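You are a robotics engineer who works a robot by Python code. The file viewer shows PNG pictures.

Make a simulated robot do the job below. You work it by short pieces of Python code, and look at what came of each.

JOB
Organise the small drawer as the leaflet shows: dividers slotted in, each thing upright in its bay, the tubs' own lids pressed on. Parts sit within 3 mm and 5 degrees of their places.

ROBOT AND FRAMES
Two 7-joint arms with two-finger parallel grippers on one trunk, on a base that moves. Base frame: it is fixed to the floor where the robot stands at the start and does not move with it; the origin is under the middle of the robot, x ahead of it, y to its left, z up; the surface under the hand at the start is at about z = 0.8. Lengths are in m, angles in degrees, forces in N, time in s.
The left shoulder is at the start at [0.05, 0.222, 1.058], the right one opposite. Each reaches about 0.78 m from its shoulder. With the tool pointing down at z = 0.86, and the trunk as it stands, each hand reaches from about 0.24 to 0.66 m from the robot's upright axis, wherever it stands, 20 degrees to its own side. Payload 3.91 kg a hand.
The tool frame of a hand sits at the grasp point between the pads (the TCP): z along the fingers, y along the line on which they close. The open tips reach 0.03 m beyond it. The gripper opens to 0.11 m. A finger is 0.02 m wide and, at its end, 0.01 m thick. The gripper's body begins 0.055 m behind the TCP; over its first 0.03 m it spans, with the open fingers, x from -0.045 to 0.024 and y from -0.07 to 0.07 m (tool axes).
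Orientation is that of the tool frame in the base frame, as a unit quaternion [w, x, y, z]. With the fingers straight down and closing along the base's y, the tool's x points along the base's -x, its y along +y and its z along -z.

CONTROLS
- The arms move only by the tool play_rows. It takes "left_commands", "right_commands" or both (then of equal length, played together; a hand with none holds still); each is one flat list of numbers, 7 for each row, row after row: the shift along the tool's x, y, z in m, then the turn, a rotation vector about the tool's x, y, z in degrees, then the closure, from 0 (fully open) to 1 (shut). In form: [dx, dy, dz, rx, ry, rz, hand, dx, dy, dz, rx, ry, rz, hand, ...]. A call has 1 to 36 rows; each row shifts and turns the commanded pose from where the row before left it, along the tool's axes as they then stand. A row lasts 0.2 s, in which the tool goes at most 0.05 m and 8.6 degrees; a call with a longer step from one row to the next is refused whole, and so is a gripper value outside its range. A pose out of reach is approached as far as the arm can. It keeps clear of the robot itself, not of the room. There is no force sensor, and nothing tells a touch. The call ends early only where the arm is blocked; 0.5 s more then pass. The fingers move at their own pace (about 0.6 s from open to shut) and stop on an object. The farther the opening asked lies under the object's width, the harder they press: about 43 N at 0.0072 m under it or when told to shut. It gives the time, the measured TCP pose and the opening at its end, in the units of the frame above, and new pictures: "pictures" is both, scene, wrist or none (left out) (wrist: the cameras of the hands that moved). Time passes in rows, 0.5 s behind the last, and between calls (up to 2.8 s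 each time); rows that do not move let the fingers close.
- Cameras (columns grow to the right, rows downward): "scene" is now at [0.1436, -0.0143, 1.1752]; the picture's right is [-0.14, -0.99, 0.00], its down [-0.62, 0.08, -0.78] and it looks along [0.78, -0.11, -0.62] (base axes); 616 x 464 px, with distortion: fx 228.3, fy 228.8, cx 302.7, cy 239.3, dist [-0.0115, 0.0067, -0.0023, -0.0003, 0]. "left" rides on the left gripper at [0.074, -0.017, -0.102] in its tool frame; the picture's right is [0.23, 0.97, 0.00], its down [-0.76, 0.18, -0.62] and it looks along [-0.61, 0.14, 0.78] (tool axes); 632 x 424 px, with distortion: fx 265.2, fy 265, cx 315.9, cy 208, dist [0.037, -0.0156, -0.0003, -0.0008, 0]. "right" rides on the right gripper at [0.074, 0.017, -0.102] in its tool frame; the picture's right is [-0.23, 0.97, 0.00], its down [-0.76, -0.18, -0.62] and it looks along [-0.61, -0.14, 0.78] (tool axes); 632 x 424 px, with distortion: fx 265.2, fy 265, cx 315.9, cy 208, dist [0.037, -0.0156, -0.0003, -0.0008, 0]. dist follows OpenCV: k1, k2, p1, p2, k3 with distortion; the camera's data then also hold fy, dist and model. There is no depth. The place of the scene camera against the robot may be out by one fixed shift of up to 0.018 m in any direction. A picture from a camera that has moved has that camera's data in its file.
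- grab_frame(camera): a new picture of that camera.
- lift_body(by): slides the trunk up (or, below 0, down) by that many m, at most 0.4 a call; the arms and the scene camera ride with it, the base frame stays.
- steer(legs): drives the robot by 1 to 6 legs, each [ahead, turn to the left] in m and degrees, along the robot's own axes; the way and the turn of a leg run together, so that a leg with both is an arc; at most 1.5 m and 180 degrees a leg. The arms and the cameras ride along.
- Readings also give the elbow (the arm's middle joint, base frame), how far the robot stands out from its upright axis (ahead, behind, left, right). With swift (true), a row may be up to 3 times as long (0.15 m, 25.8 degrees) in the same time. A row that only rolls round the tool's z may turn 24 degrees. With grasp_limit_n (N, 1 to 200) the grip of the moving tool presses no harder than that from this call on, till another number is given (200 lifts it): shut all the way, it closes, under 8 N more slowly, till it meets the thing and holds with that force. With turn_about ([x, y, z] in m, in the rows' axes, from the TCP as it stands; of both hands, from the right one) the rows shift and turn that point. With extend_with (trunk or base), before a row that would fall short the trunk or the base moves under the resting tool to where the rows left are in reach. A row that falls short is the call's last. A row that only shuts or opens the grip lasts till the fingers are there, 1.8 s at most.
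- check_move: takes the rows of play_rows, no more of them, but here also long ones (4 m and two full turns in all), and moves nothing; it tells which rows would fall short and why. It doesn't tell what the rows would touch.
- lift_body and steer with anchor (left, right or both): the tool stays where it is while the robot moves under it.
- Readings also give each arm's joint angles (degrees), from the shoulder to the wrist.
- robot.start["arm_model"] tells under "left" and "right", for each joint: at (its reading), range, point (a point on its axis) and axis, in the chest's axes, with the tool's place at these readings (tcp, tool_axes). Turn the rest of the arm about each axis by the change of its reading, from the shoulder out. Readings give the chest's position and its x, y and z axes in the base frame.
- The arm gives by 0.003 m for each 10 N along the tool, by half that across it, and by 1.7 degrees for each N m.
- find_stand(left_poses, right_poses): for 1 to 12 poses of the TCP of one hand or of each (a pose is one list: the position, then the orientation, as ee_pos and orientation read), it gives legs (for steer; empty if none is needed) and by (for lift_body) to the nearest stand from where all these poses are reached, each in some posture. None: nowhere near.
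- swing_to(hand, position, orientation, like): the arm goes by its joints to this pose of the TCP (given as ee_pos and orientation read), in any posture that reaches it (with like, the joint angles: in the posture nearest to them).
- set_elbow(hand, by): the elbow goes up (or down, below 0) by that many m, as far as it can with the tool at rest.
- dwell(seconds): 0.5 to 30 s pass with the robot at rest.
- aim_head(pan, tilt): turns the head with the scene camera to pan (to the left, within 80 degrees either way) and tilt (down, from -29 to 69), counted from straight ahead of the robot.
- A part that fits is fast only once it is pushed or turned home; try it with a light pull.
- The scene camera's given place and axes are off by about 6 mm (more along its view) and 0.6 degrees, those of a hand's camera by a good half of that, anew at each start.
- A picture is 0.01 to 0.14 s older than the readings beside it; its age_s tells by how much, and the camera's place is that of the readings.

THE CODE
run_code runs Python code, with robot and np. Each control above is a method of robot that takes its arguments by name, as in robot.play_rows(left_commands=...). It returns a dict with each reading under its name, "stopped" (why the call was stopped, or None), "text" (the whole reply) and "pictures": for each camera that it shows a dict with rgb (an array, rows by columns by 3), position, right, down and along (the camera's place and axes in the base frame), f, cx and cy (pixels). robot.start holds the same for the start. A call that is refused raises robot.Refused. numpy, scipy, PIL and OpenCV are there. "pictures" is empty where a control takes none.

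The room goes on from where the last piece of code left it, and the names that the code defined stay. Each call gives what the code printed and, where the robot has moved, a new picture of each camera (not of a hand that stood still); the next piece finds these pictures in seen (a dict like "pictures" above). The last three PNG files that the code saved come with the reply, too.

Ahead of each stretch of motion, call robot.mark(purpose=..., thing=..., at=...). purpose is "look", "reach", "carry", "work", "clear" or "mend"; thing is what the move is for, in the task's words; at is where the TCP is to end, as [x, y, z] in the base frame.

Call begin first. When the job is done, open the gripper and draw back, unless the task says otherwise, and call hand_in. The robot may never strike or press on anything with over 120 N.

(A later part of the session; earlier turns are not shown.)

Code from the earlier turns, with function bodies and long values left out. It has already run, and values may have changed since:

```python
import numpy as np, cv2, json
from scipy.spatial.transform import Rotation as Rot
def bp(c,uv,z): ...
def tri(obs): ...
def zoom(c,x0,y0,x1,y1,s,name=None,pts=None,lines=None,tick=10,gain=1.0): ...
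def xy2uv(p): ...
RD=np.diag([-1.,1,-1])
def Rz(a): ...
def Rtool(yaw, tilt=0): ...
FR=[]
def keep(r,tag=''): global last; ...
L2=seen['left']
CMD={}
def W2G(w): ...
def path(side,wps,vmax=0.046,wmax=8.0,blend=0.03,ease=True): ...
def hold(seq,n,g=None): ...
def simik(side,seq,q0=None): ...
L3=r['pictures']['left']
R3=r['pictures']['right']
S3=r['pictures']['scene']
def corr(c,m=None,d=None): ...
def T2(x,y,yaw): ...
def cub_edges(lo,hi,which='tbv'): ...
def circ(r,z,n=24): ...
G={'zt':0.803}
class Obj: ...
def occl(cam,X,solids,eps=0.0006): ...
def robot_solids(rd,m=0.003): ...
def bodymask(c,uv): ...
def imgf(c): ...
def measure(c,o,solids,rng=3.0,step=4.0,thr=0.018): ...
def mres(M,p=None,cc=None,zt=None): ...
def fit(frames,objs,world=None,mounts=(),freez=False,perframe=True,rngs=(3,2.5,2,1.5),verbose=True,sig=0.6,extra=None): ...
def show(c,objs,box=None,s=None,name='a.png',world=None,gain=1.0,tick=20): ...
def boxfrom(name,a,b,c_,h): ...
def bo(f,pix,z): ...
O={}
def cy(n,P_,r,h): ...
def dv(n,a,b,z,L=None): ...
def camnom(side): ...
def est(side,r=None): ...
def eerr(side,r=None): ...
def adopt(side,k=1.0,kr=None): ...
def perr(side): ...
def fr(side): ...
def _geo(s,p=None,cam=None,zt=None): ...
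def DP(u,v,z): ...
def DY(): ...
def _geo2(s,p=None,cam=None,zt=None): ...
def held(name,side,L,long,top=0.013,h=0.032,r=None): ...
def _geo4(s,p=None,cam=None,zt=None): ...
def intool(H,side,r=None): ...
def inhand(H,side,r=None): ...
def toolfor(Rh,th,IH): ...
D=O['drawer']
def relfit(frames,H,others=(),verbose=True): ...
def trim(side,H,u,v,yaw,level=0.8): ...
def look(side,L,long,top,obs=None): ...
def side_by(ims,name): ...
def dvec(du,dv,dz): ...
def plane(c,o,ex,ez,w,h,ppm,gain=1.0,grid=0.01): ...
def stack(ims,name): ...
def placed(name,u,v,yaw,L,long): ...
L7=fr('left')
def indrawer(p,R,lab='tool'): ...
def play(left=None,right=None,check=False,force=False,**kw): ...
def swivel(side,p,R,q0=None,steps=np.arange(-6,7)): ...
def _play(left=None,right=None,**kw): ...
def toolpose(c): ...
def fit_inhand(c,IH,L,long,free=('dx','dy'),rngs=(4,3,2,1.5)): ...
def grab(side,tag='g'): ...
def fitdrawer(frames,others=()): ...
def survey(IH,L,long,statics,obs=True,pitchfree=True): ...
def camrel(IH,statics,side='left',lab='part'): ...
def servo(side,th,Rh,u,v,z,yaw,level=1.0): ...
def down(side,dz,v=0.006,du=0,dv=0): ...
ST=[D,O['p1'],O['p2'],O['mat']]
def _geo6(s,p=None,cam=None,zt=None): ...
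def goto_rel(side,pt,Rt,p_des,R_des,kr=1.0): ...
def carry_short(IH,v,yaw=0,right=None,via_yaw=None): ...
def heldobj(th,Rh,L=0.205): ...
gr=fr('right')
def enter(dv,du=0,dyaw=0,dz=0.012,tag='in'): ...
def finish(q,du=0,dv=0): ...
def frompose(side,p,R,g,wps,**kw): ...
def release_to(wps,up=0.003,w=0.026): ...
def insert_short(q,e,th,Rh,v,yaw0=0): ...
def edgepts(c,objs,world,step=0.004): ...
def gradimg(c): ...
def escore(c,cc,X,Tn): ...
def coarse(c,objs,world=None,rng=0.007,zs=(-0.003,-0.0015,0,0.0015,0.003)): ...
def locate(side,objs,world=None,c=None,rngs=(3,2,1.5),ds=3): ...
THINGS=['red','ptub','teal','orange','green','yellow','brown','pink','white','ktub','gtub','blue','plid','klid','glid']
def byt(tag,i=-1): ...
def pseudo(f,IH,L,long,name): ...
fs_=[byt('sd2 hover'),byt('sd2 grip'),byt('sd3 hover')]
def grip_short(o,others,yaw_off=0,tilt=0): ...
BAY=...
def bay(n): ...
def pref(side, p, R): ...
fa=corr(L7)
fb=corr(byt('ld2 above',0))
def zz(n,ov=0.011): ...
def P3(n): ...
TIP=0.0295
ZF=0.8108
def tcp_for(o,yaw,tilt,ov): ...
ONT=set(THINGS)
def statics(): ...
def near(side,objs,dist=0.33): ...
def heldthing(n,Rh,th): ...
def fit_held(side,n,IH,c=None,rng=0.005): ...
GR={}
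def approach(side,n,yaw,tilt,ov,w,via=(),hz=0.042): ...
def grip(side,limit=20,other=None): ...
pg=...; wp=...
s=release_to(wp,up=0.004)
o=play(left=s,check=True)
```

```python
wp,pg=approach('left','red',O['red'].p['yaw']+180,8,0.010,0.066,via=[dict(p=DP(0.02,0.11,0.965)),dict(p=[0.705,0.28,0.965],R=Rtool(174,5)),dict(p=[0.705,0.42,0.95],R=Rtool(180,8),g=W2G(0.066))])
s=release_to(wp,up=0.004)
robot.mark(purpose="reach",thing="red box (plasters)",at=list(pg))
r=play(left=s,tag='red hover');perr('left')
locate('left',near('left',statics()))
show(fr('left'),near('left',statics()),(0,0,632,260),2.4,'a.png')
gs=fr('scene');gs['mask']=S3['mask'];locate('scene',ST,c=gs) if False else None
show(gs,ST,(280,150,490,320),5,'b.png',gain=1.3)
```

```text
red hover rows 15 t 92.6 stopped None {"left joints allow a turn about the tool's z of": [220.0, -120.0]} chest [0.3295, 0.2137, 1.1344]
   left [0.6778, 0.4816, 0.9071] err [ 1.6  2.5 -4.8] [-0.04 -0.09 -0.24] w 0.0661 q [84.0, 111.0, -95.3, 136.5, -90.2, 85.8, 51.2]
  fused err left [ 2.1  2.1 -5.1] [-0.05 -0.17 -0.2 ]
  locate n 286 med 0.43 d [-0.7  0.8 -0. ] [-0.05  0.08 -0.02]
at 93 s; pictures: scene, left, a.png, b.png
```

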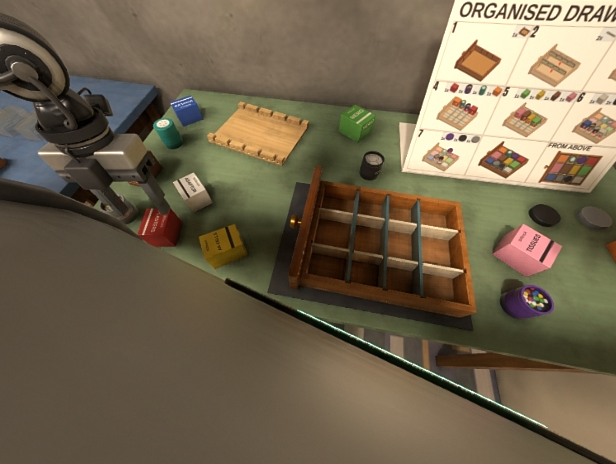

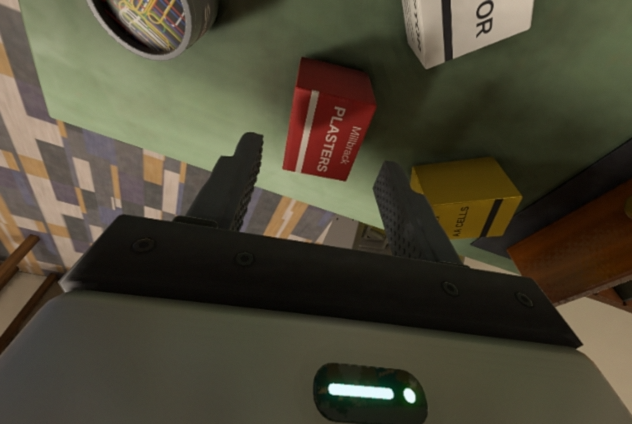

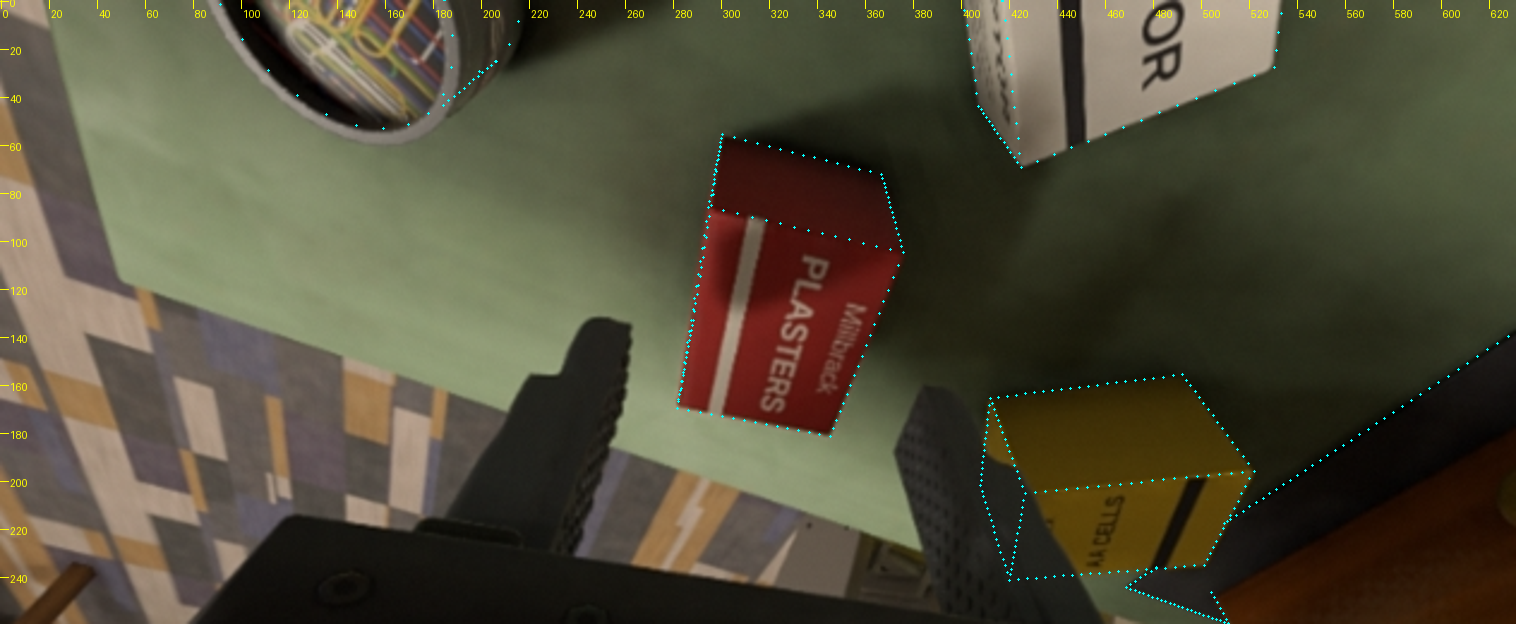

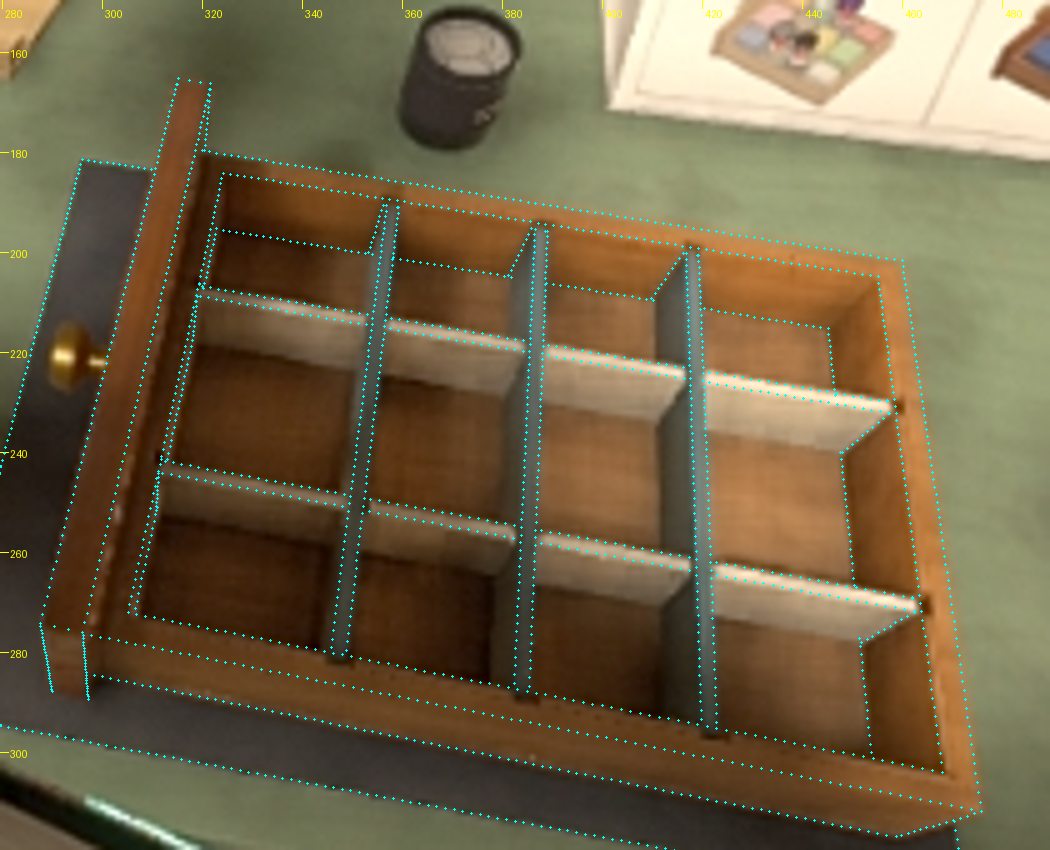

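```python
locate('left',[O['red'],O['yellow'],O['white']],near('left',statics()))
H=grip('left')
show(fr('left'),[H],(220,40,440,240),5,'a.png',gain=1.4)
```

```text
locate n 244 med 0.3 d [-0.2  1.2 -0.3] [ 0.02 -0.07 -0.15]
red grip rows 5 t 95.0 stopped None {"left joints allow a turn about the tool's z of": [220.0, -120.0]} chest [0.3296, 0.2136, 1.1344]
   left [0.6746, 0.4815, 0.8713] err [ 0.4  4.2 -3. ] [ 0.16 -0.28 -0.22] w 0.0467 q [80.0, 109.4, -100.8, 135.6, -95.9, 78.4, 52.2]
  fused err left [-0.2  3.6 -3. ] [ 0.1  -0.27 -0.26]
  held red base in tool [ 7.7 -0.1 70.9] moved [-0.7 -1.2  1.4] turned [0.   0.41 0.38] n 108 med 0.32
at 95 s; pictures: scene, left, a.png
```

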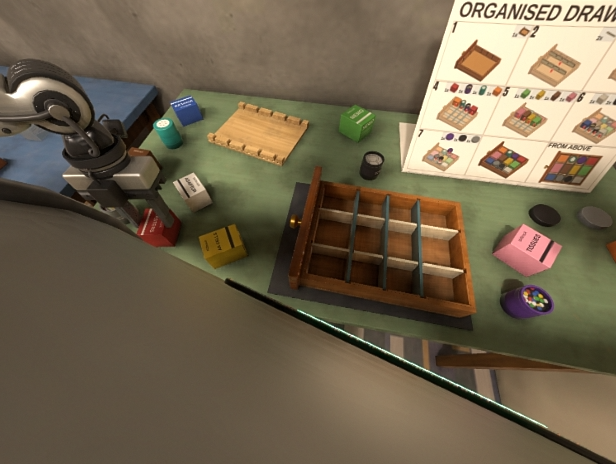

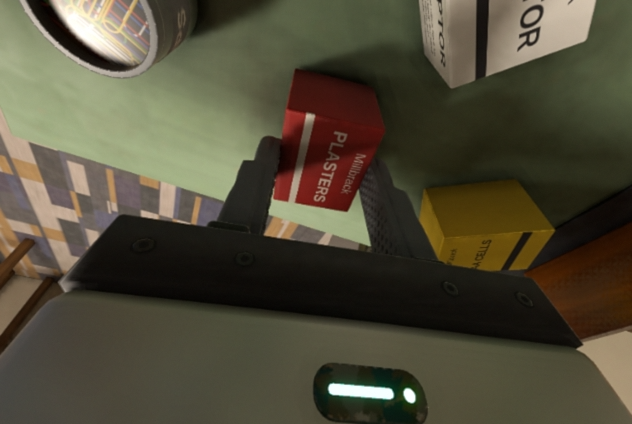

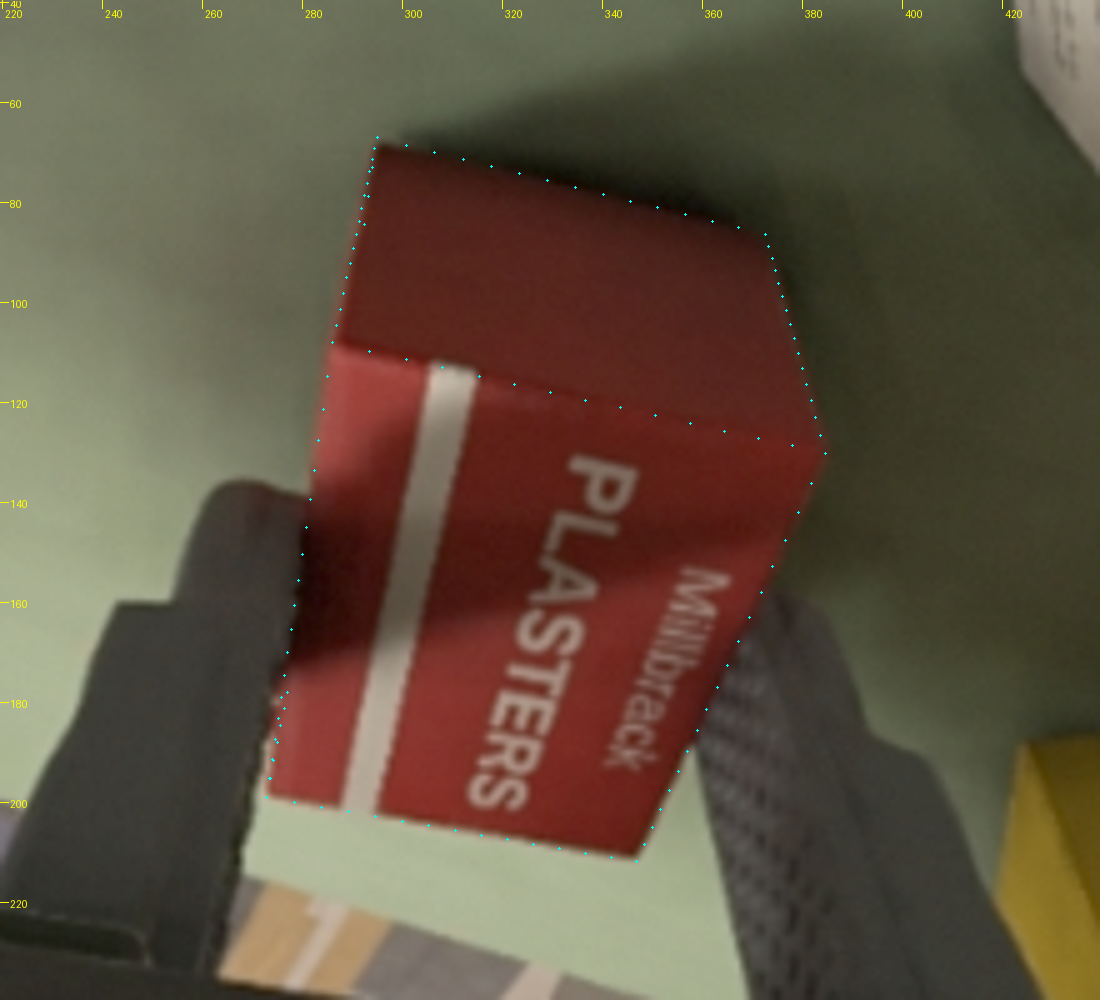

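```python
def carry(side,objyaw,via=(),zb=0.856,high=0.905,lift=0.03):
    """objyaw: the thing's yaw in the drawer frame"""
    g=GR[side];n=g['n'];IH=g['IH'];u,v=bay(n) if n in BAY else g['uv'];g['objyaw']=objyaw
    p,R=toolfor(Rz(DY()+objyaw),DP(u,v,zb),IH);p0=CMD[side]['p'];ph=p+[0,0,high-zb]
    s=path(side,[dict(p=p0+[0,0,lift],v=0.02)]+list(via)+[dict(p=ph,R=R,v=0.04)])
    dz=high-zb;s=hold(s,1)+[(p+[0,0,dz*k],R,1.0) for k in(0.7,0.35,0.1,0,0)]
    robot.mark(purpose="carry",thing=NAME[n],at=list(p-[0,0,zb-ZF]));return s
NAME=dict(red='red box (plasters)',ptub='purple tub',teal='teal shaker',orange='orange box (erasers)',green='green box (memo)',yellow='yellow box (cells)',brown='brown box',pink='pink box (tissues)',white='white box (adaptor)',ktub='black tub',gtub='grey tub',blue='blue box (staples)',plid='purple lid',klid='black lid',glid='grey lid')
def see_held(side,refit=True,extra=()):
    g=GR[side];c=fr(side);c['d']=np.zeros(6)
    if refit: g['IH'],H=fit_held(side,g['n'],g['IH'],rng=0.003)
    IH=g['IH'];pt,Rt=toolpose(c);H=heldthing(g['n'],Rt@IH[0],pt+Rt@IH[1]);S_=ST+PUT+list(extra)
    pt,Rt=locate(side,S_,S_+[H]);th=pt+Rt@IH[1];Rh=Rt@IH[0];u,v=bay(g['n']) if g['n'] in BAY else g['uv']
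    q,e=indrawer(th,Rh@RD,g['n']+' base');print('   off bay centre (mm)',((q[:2]-[u,v])*1000).round(1))
    tips=[pt+Rt@[x,y,TIP] for x in(-0.009,0.009) for y in(-0.03,0.03)];print('   lowest tip over base',round((min(t[2] for t in tips)-th[2])*1000,1))
    g.update(th=th,Rh=Rh,q=q,e=e,tipz=min(t[2] for t in tips)-th[2]);return heldthing(g['n'],Rh,th)
PUT=[]
ONT.discard('red');adopt('left',0.8,0.5)
sl=carry('left',-90,via=[dict(p=[0.70,0.455,0.965]),dict(p=[0.725,0.33,0.98],R=Rtool(150,8))])
print(simik('left',sl),np.degrees(np.arctan2(-sl[-1][1][1,0],-sl[-1][1][0,0])))
wp,pg=approach('right','ptub',-70,0,0.011,0.066)
sr=path('right',[dict(w,v=0.02) for w in wp])
r=play(left=sl,right=sr,tag='red above');perr('left');perr('right')
H=see_held('left')
show(fr('left'),ST+[H],(100,0,632,260),2.8,'a.png',gain=1.4)
zoom(fr('right'),230,40,400,200,6,'b.png',gain=1.5)
```

```text
(array([ 88., -14., -91.,  56., -92.,  97.,  -7.]), np.float64(0.0001)) 77.81971489467651
red above rows 25 t 100.3 stopped None {"left joints allow a turn about the tool's z of": [160.0, -180.0], "right joints allow a turn about the tool's z of": [250.0, -90.0]} chest [0.3299, 0.2143, 1.1373]
   left [0.6853, -0.0728, 0.9296] err [ 0.6 -1.2  2.3] [-0.11 -0.14  0.05] w 0.0467 q [89.0, -14.5, -93.2, 55.9, -90.3, 95.2, -6.7]
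   right [0.5236, -0.1777, 0.9073] err [ 4.6  0.6 -2. ] [0.04 0.25 0.36] w 0.066 q [101.0, 70.6, -110.9, 126.9, -93.3, 79.7, -79.3]
  fused err left [ 0.7 -1.1  1.6] [-0.12 -0.11  0.14]
  fused err right [ 3.9  0.2 -1.6] [0.01 0.22 0.32]
  held red base in tool [ 7.6 -0.3 70.8] moved [-0.  -0.2 -0.1] turned [ 0.28 -0.13 -0.45] n 109 med 0.19
  locate n 405 med 0.22 d [ 2.   0.9 -0.4] [ 0.03 -0.18  0.03]
   red base in drawer: u,v,z [ 70.5 -99.4 857.7] yaw,pitch,roll [-8.953e+01  1.000e-02  5.600e-01]
   off bay centre (mm) [-0.3 -1.1]
   lowest tip over base 40.6
at 100 s; pictures: scene, right, left, a.png, b.png
```

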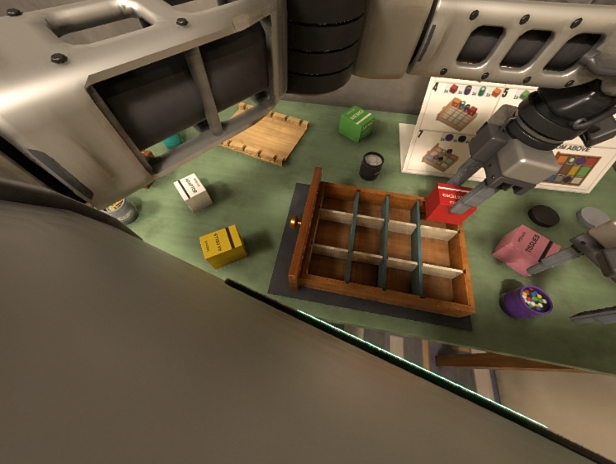

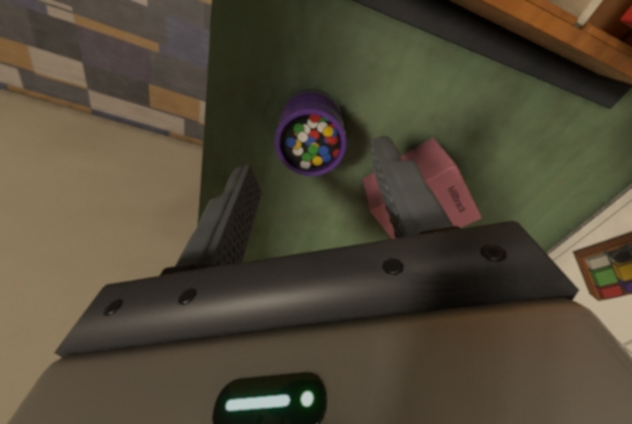

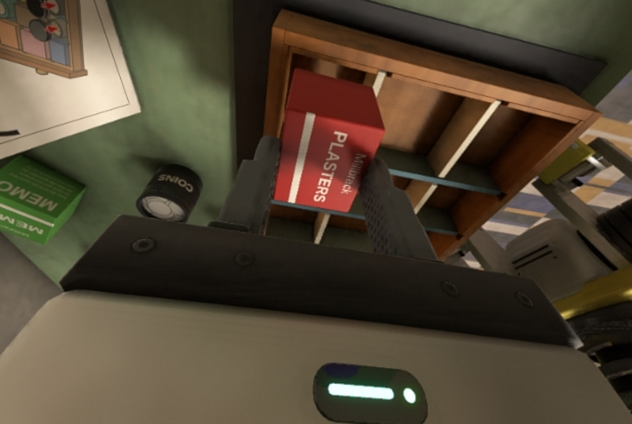

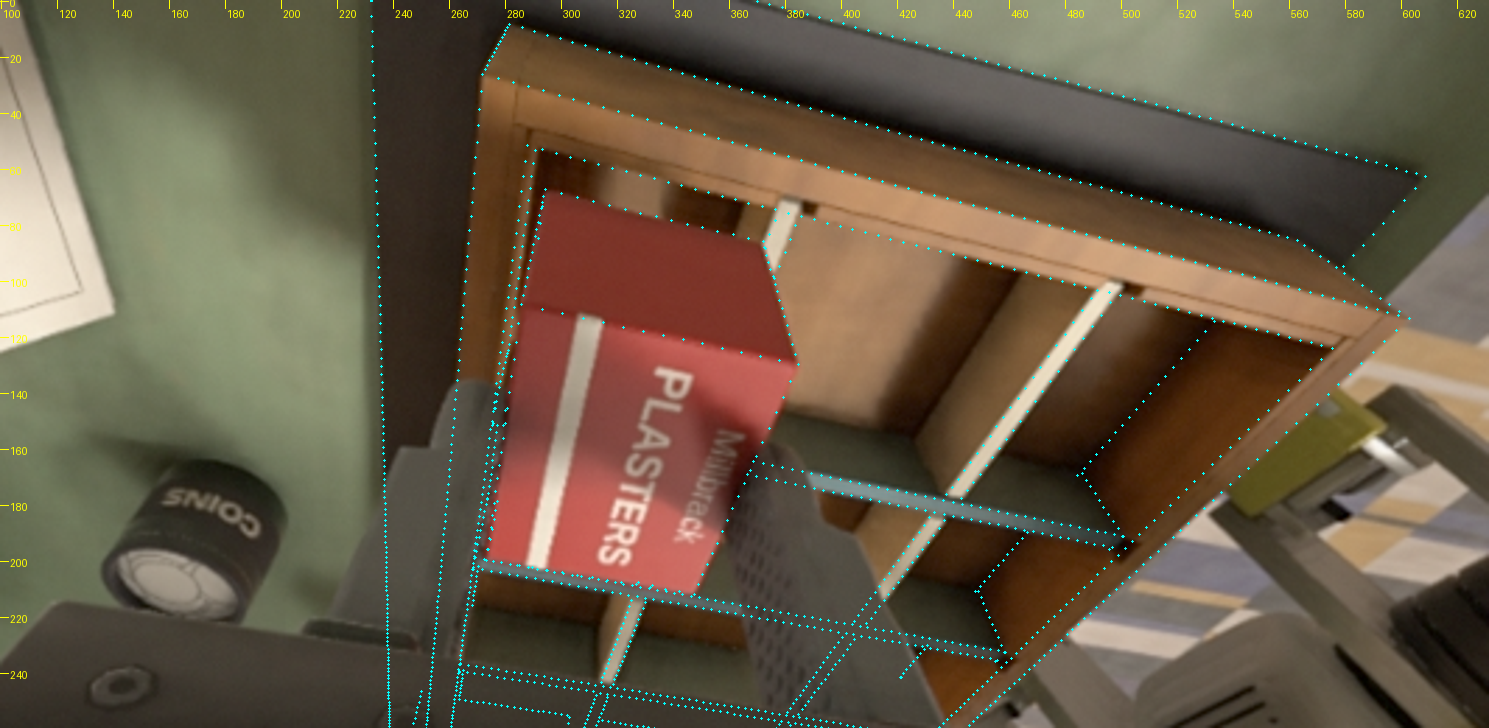

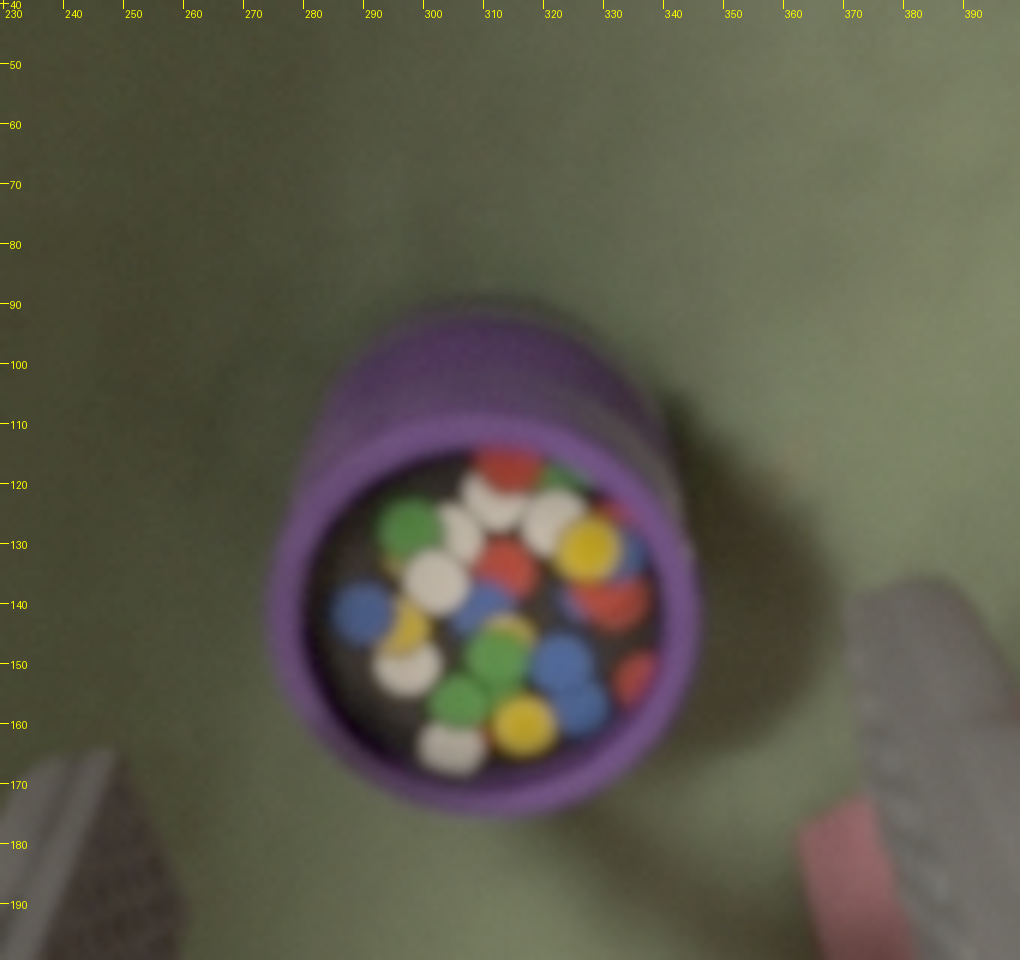

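```python
def lower(side,zb=None,other=None,off=(0,0),level=0.6):
    g=GR[side];u,v=bay(g['n']) if g['n'] in BAY else g['uv'];zb=ZF+0.003 if zb is None else zb
    yaw=g['objyaw'] if O[g['n']].kind=='box' else g['e'][0]
    p,R=servo(side,g['th'],g['Rh'],u+off[0],v+off[1],zb,yaw,level);p0=CMD[side]['p']
    s=path(side,[dict(p=np.r_[p[:2],p0[2]-0.005],R=R,v=0.006),dict(p=p+[0,0,0.008],v=0.016),dict(p=p,v=0.008)],ease=False)
    kw={side:s}
    if other:kw[other[0]]=other[1]
    r=play(**kw,tag=g['n']+' low');return see_held(side)
def setdown_rows(side,zb=None,off=(0,0),gap=0.005,wps=(),up=0.045):
    g=GR[side];u,v=bay(g['n']) if g['n'] in BAY else g['uv'];zb=ZF-0.001 if zb is None else zb
    d=np.array([u+off[0],v+off[1]])-g['q'][:2];c=CMD[side];p1=c['p']+dvec(d[0],d[1],0);p2=p1+[0,0,zb-g['q'][2]];go=W2G(g['wid']+gap)
    s=([(p1+[0,0,-0.0005],c['R'],1.0)] if np.abs(d).max()>0.0006 else [])+[(p2,c['R'],1.0),(p2,c['R'],1.0),(p2,c['R'],go),(p2,c['R'],go)]
    return s+frompose(side,p2,c['R'],go,[dict(p=p2+[0,0,0.018],v=0.015),dict(p=p2+[0,0,up],v=0.035)]+list(wps))
def put(n,objyaw=0):
    o=O[n];u,v=bay(n);q=DP(u,v,0);o.p.update(x=q[0],y=q[1],z0=ZF)
    if o.kind=='box':o.p['yaw']=DY()+objyaw
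    o.fixed=set(o.p)-{'x','y','yaw'};o.prior={};PUT.append(o)
H=lower('left')
show(fr('left'),ST+[H],(200,0,532,260),4,'a.png',gain=1.4)
```

```text
red low rows 4 t 101.5 stopped None {"left joints allow a turn about the tool's z of": [160.0, -180.0]} chest [0.3299, 0.2143, 1.1373]
   left [0.6852, -0.0709, 0.885] err [-0.5 -0.2  1.7] [-0.27  0.07 -0.02] w 0.0467 q [84.6, -15.0, -96.0, 54.0, -92.3, 91.3, -8.2]
  held red base in tool [ 7.9 -0.3 70.4] moved [ 0.2  0.  -0.4] turned [-0.23  0.04  0.02] n 73 med 0.15
  locate n 318 med 0.24 d [ 1.6 -0.2  0.2] [ 0.08 -0.25  0.02]
   red base in drawer: u,v,z [ 70.6 -99.3 815.3] yaw,pitch,roll [-90.03  -0.16  -0.13]
   off bay centre (mm) [-0.3 -1. ]
   lowest tip over base 40.3
at 101 s; pictures: scene, left, a.png
```

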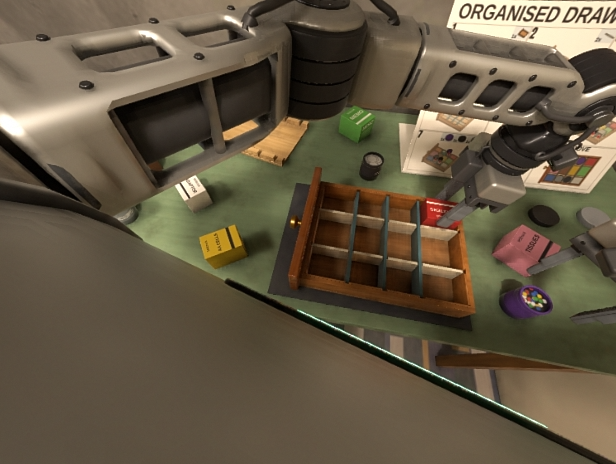

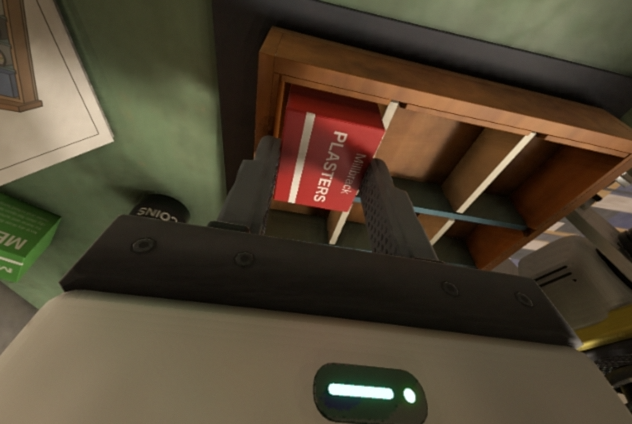

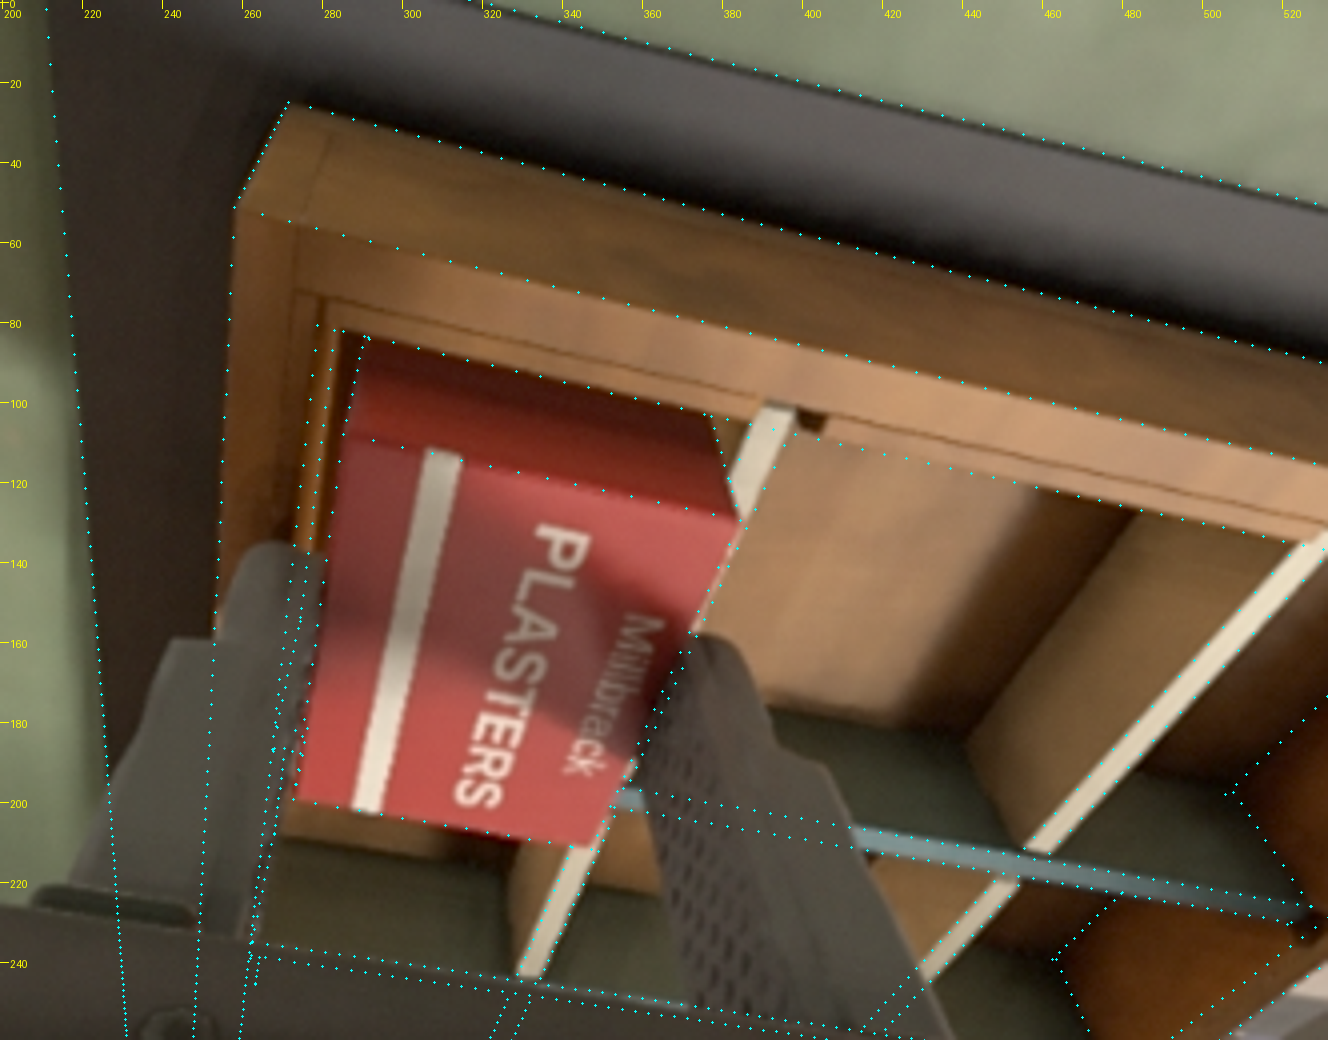

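```python
wp,pg=approach('left','teal',65,0,0.014,0.066,via=[dict(p=[0.72,0.0,0.975],R=Rtool(76,4),g=W2G(0.066)),dict(p=[0.90,0.45,0.97],R=Rtool(66))])
s=hold(setdown_rows('left',wps=wp),1)
robot.mark(purpose="clear",thing="red box (plasters), then on to the teal shaker",at=list(wp[-1]['p']))
r=play(left=s,tag='teal hover');perr('left');put('red',-90)
_geo7=Obj.geo
def _geo8(s,p=None,cam=None,zt=None):
    E,So=_geo7(s,p,cam,zt);p=p or s.p
    if s.kind=='cyl' and 'ri' in p:
        R,t=s.frame(p);z0=p.get('z0',G['zt'] if zt is None else zt);E=np.concatenate([E[:48],np.array(circ(p['ri'],z0+p['h']))@R.T+t,E[48:]])
    return E,So
Obj.geo=_geo8
import inspect
_measure=measure
def measure(c,o,solids,rng=3.0,step=4.0,thr=0.018):
    if o.kind=='cyl': step=2.5
    return _measure(c,o,solids,rng,step,thr)
for n in('ptub','ktub','gtub'):
    o=O[n];o.p.pop('rt',None);o.p.update(r=0.0231,ri=0.0200,h=0.0475);o.neck=0;o.fixed=set()
O['teal'].p['ri']=0.0155
gr=fr('right');gr['d']=np.zeros(6)
fs_=[gr,R3,byt('red hover'),byt('red grip'),byt('red above'),byt('ld1 above'),L7,L2,fr('left'),L3,[f for f in FR if f['cam']=='right' and f['tag']=='sd above'][0]]
tubs=[O[n] for n in('ptub','ktub','gtub','teal')]
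locate('left',near('left',statics()))
locate('right',[D,O['mat'],O['pink']],near('right',statics()),c=gr)
locate('left',[O['white'],O['yellow'],O['mat']],c=byt('red grip'))
gs_=[dict(f,world=tubs+[D]) for f in fs_]
fit(gs_,tubs,perframe=False,rngs=(3,2,1.5))
side_by([show(gs_[0],[O['ptub']],None,6,None,gain=1.5),show(gs_[4],[O['ktub']],None,6,None,gain=1.5)],'a.png');side_by([show(gs_[3],[O['gtub']],(0,0,220,100),4,None,gain=1.5),show(gs_[8],[O['teal']],None,4.5,None,gain=1.5)],'b.png')
```

```text
Traceback (most recent call last):
  File "code75", line 3, in <module>
    s=hold(setdown_rows('left',wps=wp),1)
           ~~~~~~~~~~~~^^^^^^^^^^^^^^^
  File "code74", line 12, in setdown_rows
    d=np.array([u+off[0],v+off[1]])-g['q'][:2];c=CMD[side];p1=c['p']+dvec(d[0],d[1],0);p2=p1+[0,0,zb-g['q'][2]];go=W2G(g['wid']+gap)
                                    ~^^^^^
KeyError: 'q'
at 101 s; pictures: none, as the robot has not moved
```

```python
NX={}
def approach(side,n,yaw,tilt,ov,w,via=(),hz=0.042):
    p,R=tcp_for(O[n],yaw,tilt,ov);NX[side]=dict(n=n,yaw=yaw,tilt=tilt,ov=ov,w=w)
    return list(via)+[dict(p=p+[0,0,hz],R=R,g=W2G(w))],p
NX['right']=GR['right']
_grip=grip
def grip(side,limit=20):
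    GR[side]=NX[side];H=_grip(side,limit);ONT.discard(GR[side]['n']);return H
GR['left']=dict(n='red',q=np.array([0.0706,-0.0993,0.8153]),wid=0.0467,objyaw=-90)
wp,pg=approach('left','teal',65,0,0.014,0.066,via=[dict(p=[0.72,0.0,0.975],R=Rtool(76,4),g=W2G(0.066)),dict(p=[0.90,0.45,0.97],R=Rtool(66))])
s=hold(setdown_rows('left',wps=wp),1)
robot.mark(purpose="clear",thing="red box (plasters), then on to the teal shaker",at=list(wp[-1]['p']))
r=play(left=s,tag='teal hover');perr('left');put('red',-90)
_geo7=Obj.geo
def _geo8(s,p=None,cam=None,zt=None):
    E,So=_geo7(s,p,cam,zt);p=p or s.p
    if s.kind=='cyl' and 'ri' in p:
        R,t=s.frame(p);z0=p.get('z0',G['zt'] if zt is None else zt);E=np.concatenate([E[:48],np.array(circ(p['ri'],z0+p['h']))@R.T+t,E[48:]])
    return E,So
Obj.geo=_geo8
_src=measure
def measure(c,o,solids,rng=3.0,step=4.0,thr=0.018):
    return _src(c,o,solids,rng,step,thr)
for n in('ptub','ktub','gtub'):
    o=O[n];o.p.pop('rt',None);o.p.update(r=0.0231,ri=0.0200,h=0.0475);o.neck=0;o.fixed=set()
O['teal'].p['ri']=0.0155
gr=fr('right');gr['d']=np.zeros(6)
fs_=[gr,R3,byt('red hover'),byt('red grip'),byt('red above'),byt('ld1 above'),L7,L2,fr('left'),L3,[f for f in FR if f['cam']=='right' and f['tag']=='sd above'][0]]
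tubs=[O[n] for n in('ptub','ktub','gtub','teal')]
locate('left',near('left',statics()))
locate('right',[D,O['mat'],O['pink']],near('right',statics()),c=gr)
locate('left',[O['white'],O['yellow'],O['mat']],c=byt('red grip'))
gs_=[dict(f,world=tubs+[D]) for f in fs_]
fit(gs_,tubs,perframe=False,rngs=(3,2,1.5))
side_by([show(gs_[0],[O['ptub']],None,6,None,gain=1.5),show(gs_[4],[O['ktub']],None,6,None,gain=1.5)],'a.png');side_by([show(gs_[3],[O['gtub']],(0,0,220,100),4,None,gain=1.5),show(gs_[8],[O['teal']],None,4.5,None,gain=1.5)],'b.png')
```

```text
teal hover rows 25 t 106.7 stopped None {"left joints allow a turn about the tool's z of": [70.0, -260.0]} chest [0.3297, 0.2133, 1.14]
   left [0.952, 0.5373, 0.9147] err [ 0.6 -0.8  0.2] [-0.12  0.19 -0.  ] w 0.065 q [81.7, 75.2, -86.1, 68.8, -90.3, 85.4, -96.5]
  fused err left [ 0.7 -0.6  0.3] [-0.11  0.1  -0.02]
Traceback (most recent call last):
  File "code76", line 29, in <module>
    fs_=[gr,R3,byt('red hover'),byt('red grip'),byt('red above'),byt('ld1 above'),L7,L2,fr('left'),L3,[f for f in FR if f['cam']=='right' and f['tag']=='sd above'][0]]
               ~~~^^^^^^^^^^^^^
  File "code59", line 7, in byt
    def byt(tag,i=-1): return [f for f in lf if f['tag']==tag][i]
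                              ~~~~~~~~~~~~~~~~~~~~~~~~~~~~~~~~^^^
IndexError: list index out of range
at 107 s; pictures: scene, left
```

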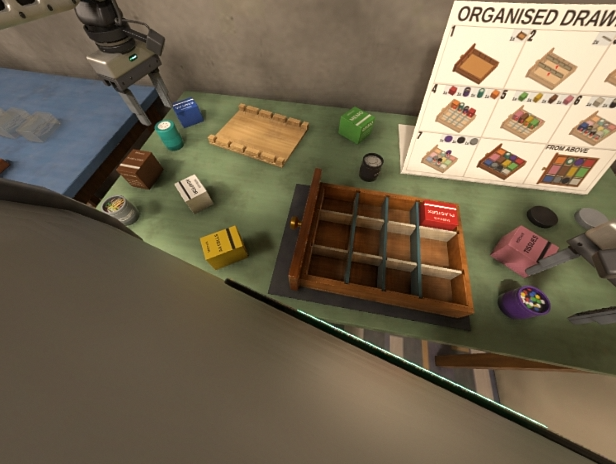

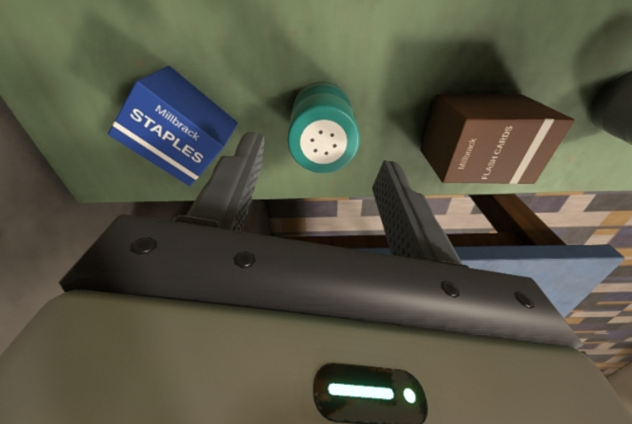

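```python
def byt(tag,i=-1,cam='left'): return [f for f in FR if f['tag']==tag and f['cam']==cam][i]
fs_=[gr,R3,byt('red hover'),byt('red grip'),byt('red above'),byt('ld1 above'),L7,L2,fr('left'),L3,byt('sd above',0,'right')]
tubs=[O[n] for n in('ptub','ktub','gtub','teal')]
locate('left',[O['blue'],O['brown']],near('left',statics()))
locate('right',[D,O['mat'],O['pink']],near('right',statics()),c=gr)
locate('left',[O['white'],O['yellow'],O['mat']],c=byt('red grip'))
gs_=[dict(f,world=tubs+[D]) for f in fs_]
fit(gs_,tubs,perframe=False,rngs=(3,2,1.5))
side_by([show(gs_[0],[O['ptub']],None,6,None,gain=1.5),show(gs_[4],[O['ktub']],None,6,None,gain=1.5)],'a.png');side_by([show(gs_[3],[O['gtub']],(0,0,220,100),4,None,gain=1.5),show(gs_[8],[O['teal']],None,4.5,None,gain=1.5)],'b.png')
```

```text
locate n 227 med 0.22 d [-1.5 -0.3 -0.2] [-0.06  0.23  0.02]
  locate n 136 med 0.31 d [-1.3 -0.1  0.6] [ 0.05 -0.03 -0.01]
  locate n 169 med 0.22 d [-1.   0.6 -1.9] [ 0.08  0.13 -0.12]
ptub x=518.8(0.1) y=-178.2(0.1) r=23.5(0.1) h=46.9(0.4) ri=20.1(0.1) n 241 med 0.28
ktub x=839.1(0.1) y=34.3(0.1) r=23.0(0.1) h=47.6(0.2) ri=21.8(0.1) n 289 med 0.33
gtub x=718.6(0.2) y=580.6(0.2) r=23.0(0.1) h=45.9(0.4) ri=20.2(0.2) n 112 med 0.49
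teal x=951.7(0.1) y=538.3(0.2) r=23.3(0.1) h=55.5(0.5) ri=15.3(0.2) n 170 med 0.26
at 107 s; pictures: a.png, b.png
```

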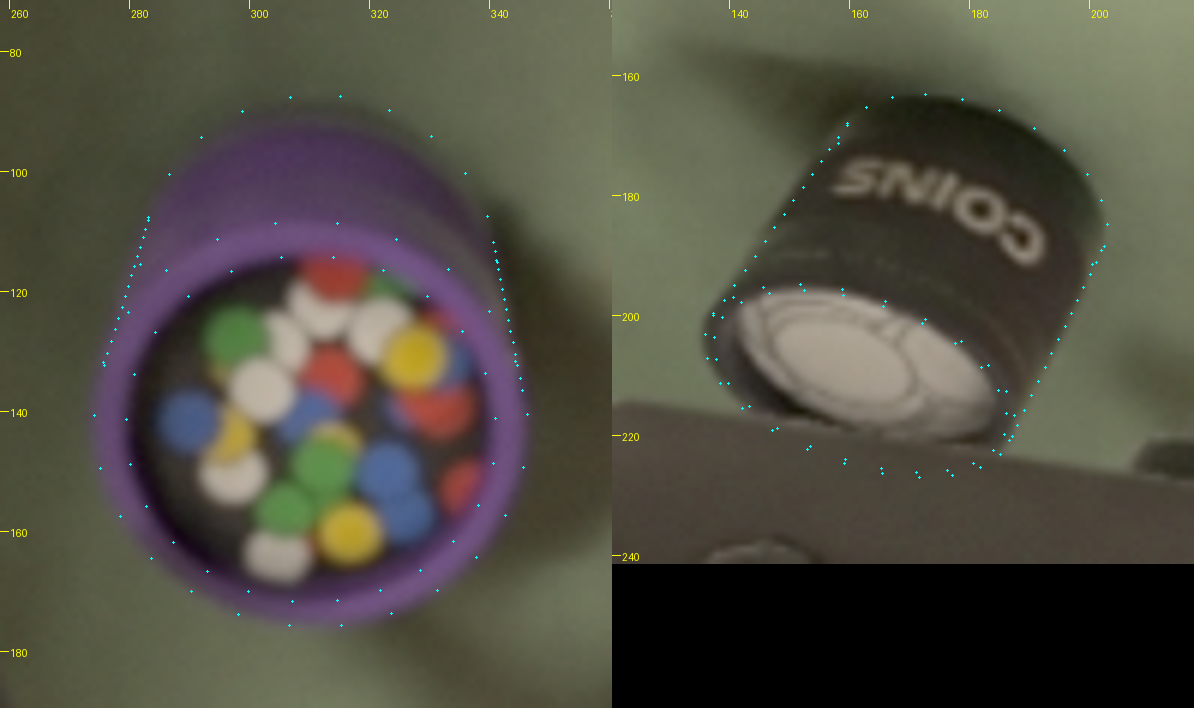

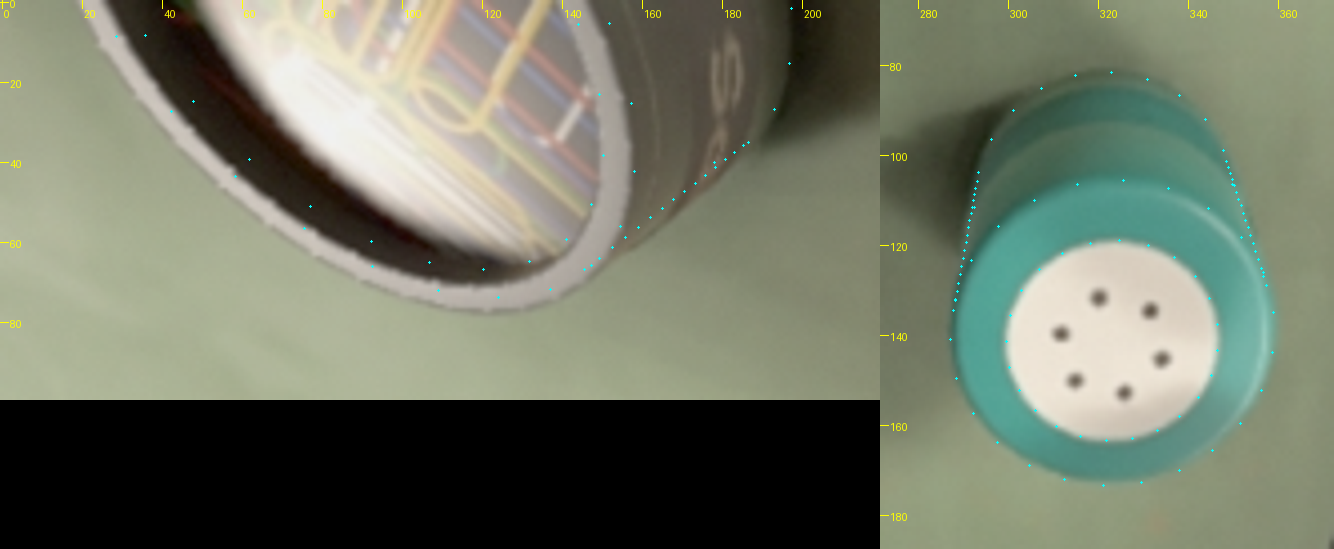

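```python
for n in('ptub','ktub','gtub'):O[n].p.update(r=0.0233,ri=0.0204,h=0.0473)
NX['right']['ov']=0.0098
locate('right',[O['ptub'],D,O['mat'],O['pink']],near('right',statics()))
robot.mark(purpose="reach",thing="purple tub",at=list(tcp_for(O['ptub'],-70,0,0.01)[0]))
H=grip('right',15)
show(fr('right'),[H],(220,60,420,240),5,'a.png',gain=1.4)
```

```text
locate n 225 med 0.3 d [-1.1  0.2  0.4] [ 0.07 -0.06 -0.02]
ptub grip rows 5 t 109.8 stopped None {"right joints allow a turn about the tool's z of": [250.0, -90.0]} chest [0.3299, 0.2133, 1.14]
   right [0.5206, -0.1774, 0.8682] err [ 3.7  0.1 -1.4] [0.06 0.05 0.15] w 0.0462 q [94.9, 69.8, -113.5, 125.6, -100.0, 73.5, -77.8]
  fused err right [ 3.8 -0.6 -1.9] [ 0.08 -0.03  0.06]
  held ptub base in tool [ 1.   0.1 66.8] moved [-0.4  2.1  1. ] turned [0.05 0.3  0.  ] n 78 med 0.35
at 110 s; pictures: scene, right, a.png
```

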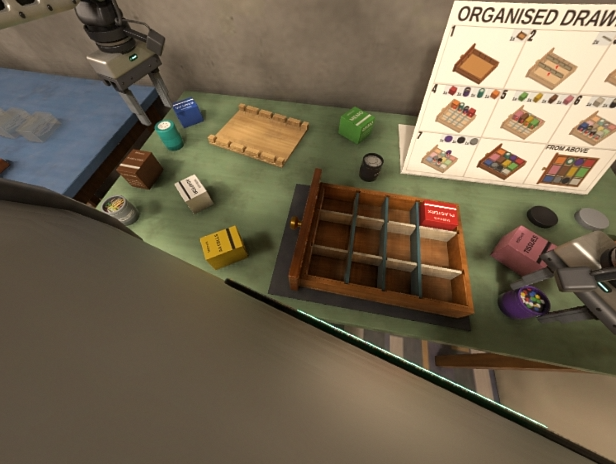

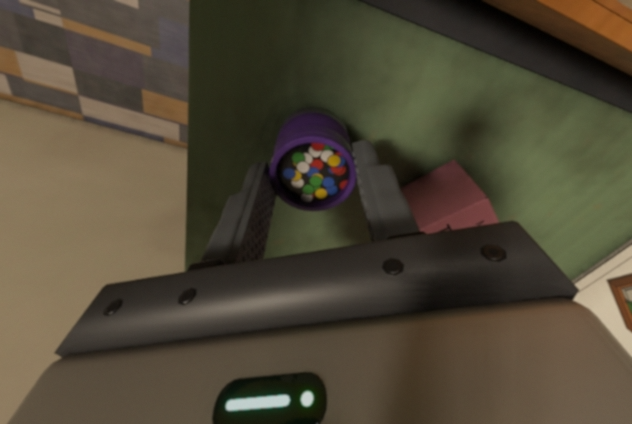

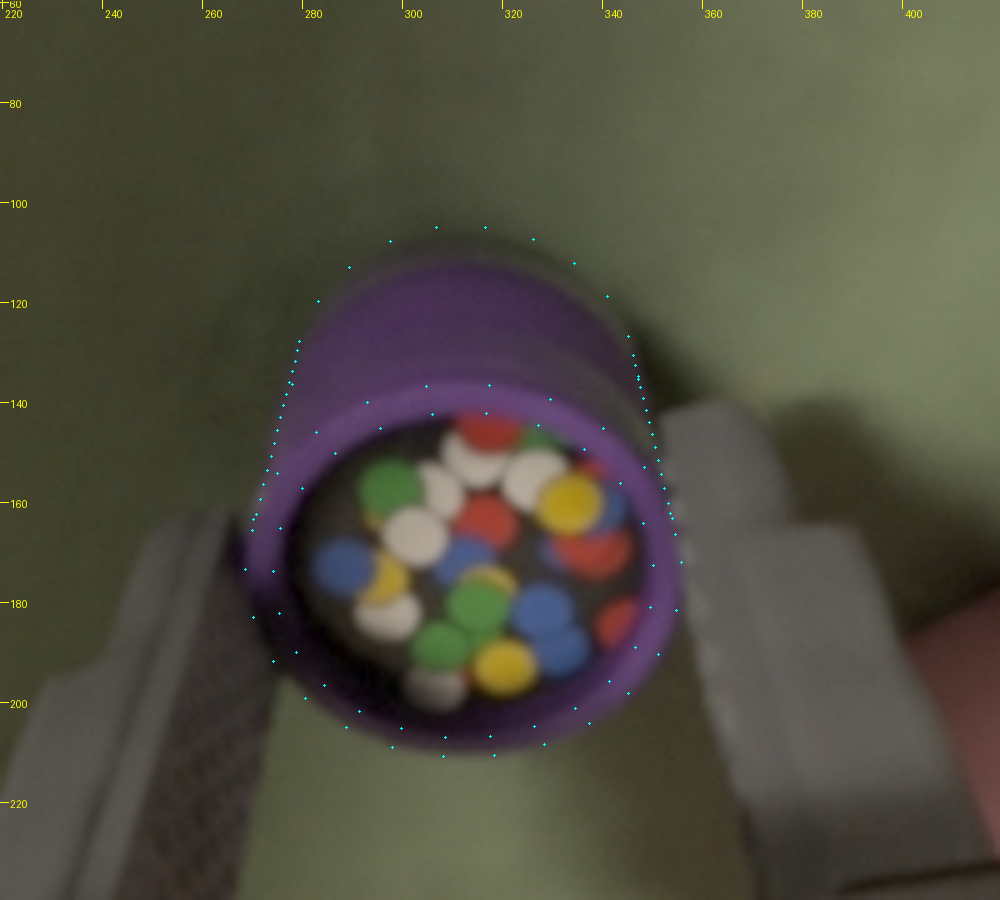

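```python
def oyaw(side,toolyaw_rel):
    Rh=Rtool(toolyaw_rel,GR[side]['tilt'])@GR[side]['IH'][0];return np.degrees(np.arctan2(Rh[1,0],Rh[0,0]))
adopt('right',0.9,0.6)
p0=CMD['right']['p']
sr=carry('right',oyaw('right',-90),via=[dict(p=p0+[0.015,0.015,0.078],v=0.035)],high=0.885)
r=play(right=sr,tag='ptub above');perr('right')
H=see_held('right')
show(fr('right'),ST+PUT+[H],(50,0,582,270),2.8,'a.png',gain=1.4)
assert np.abs(GR['right']['q'][:2]-bay('ptub')).max()<0.005
H=lower('right')
show(fr('right'),ST+PUT+[H],(150,0,482,260),4,'b.png',gain=1.4)
```

```text
ptub above rows 16 t 113.3 stopped None {"right joints allow a turn about the tool's z of": [200.0, -140.0]} chest [0.3301, 0.2129, 1.139]
   right [0.6965, -0.0043, 0.9238] err [-2.6 -0.3  1. ] [-0.17  0.26  0.32] w 0.0462 q [97.4, 20.8, -103.7, 97.6, -84.8, 78.5, -27.4]
  fused err right [-2.9 -1.2  1.6] [-0.12  0.2   0.33]
  held ptub base in tool [ 0.4 -0.1 67.5] moved [-0.6 -0.2  0.8] turned [0.01 0.02 0.  ] n 79 med 0.19
  locate n 403 med 0.28 d [-1.2 -1.1  0.7] [ 0.01 -0.03  0.05]
   ptub base in drawer: u,v,z [ 66.9 -33.9 856. ] yaw,pitch,roll [-19.49   0.09  -0.11]
   off bay centre (mm) [-3.9 -2.7]
   lowest tip over base 37.8
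ptub low rows 4 t 114.5 stopped None {"right joints allow a turn about the tool's z of": [200.0, -140.0]} chest [0.3295, 0.2134, 1.136]
   right [0.7012, -0.0024, 0.8782] err [-2.2 -0.2 -2.3] [-0.19  0.34  0.41] w 0.0462 q [93.8, 18.8, -107.4, 95.1, -88.1, 73.9, -27.5]
  held ptub base in tool [ 0.6 -0.2 67.4] moved [ 0.2 -0.1 -0.2] turned [0.07 0.19 0.  ] n 76 med 0.24
  locate n 397 med 0.2 d [-1.   0.4  0.4] [-0.1   0.06  0.15]
   ptub base in drawer: u,v,z [ 70.8 -30.8 812.3] yaw,pitch,roll [-19.44   0.1   -0.06]
   off bay centre (mm) [-0.   0.4]
   lowest tip over base 37.6
at 115 s; pictures: scene, right, a.png, b.png
```

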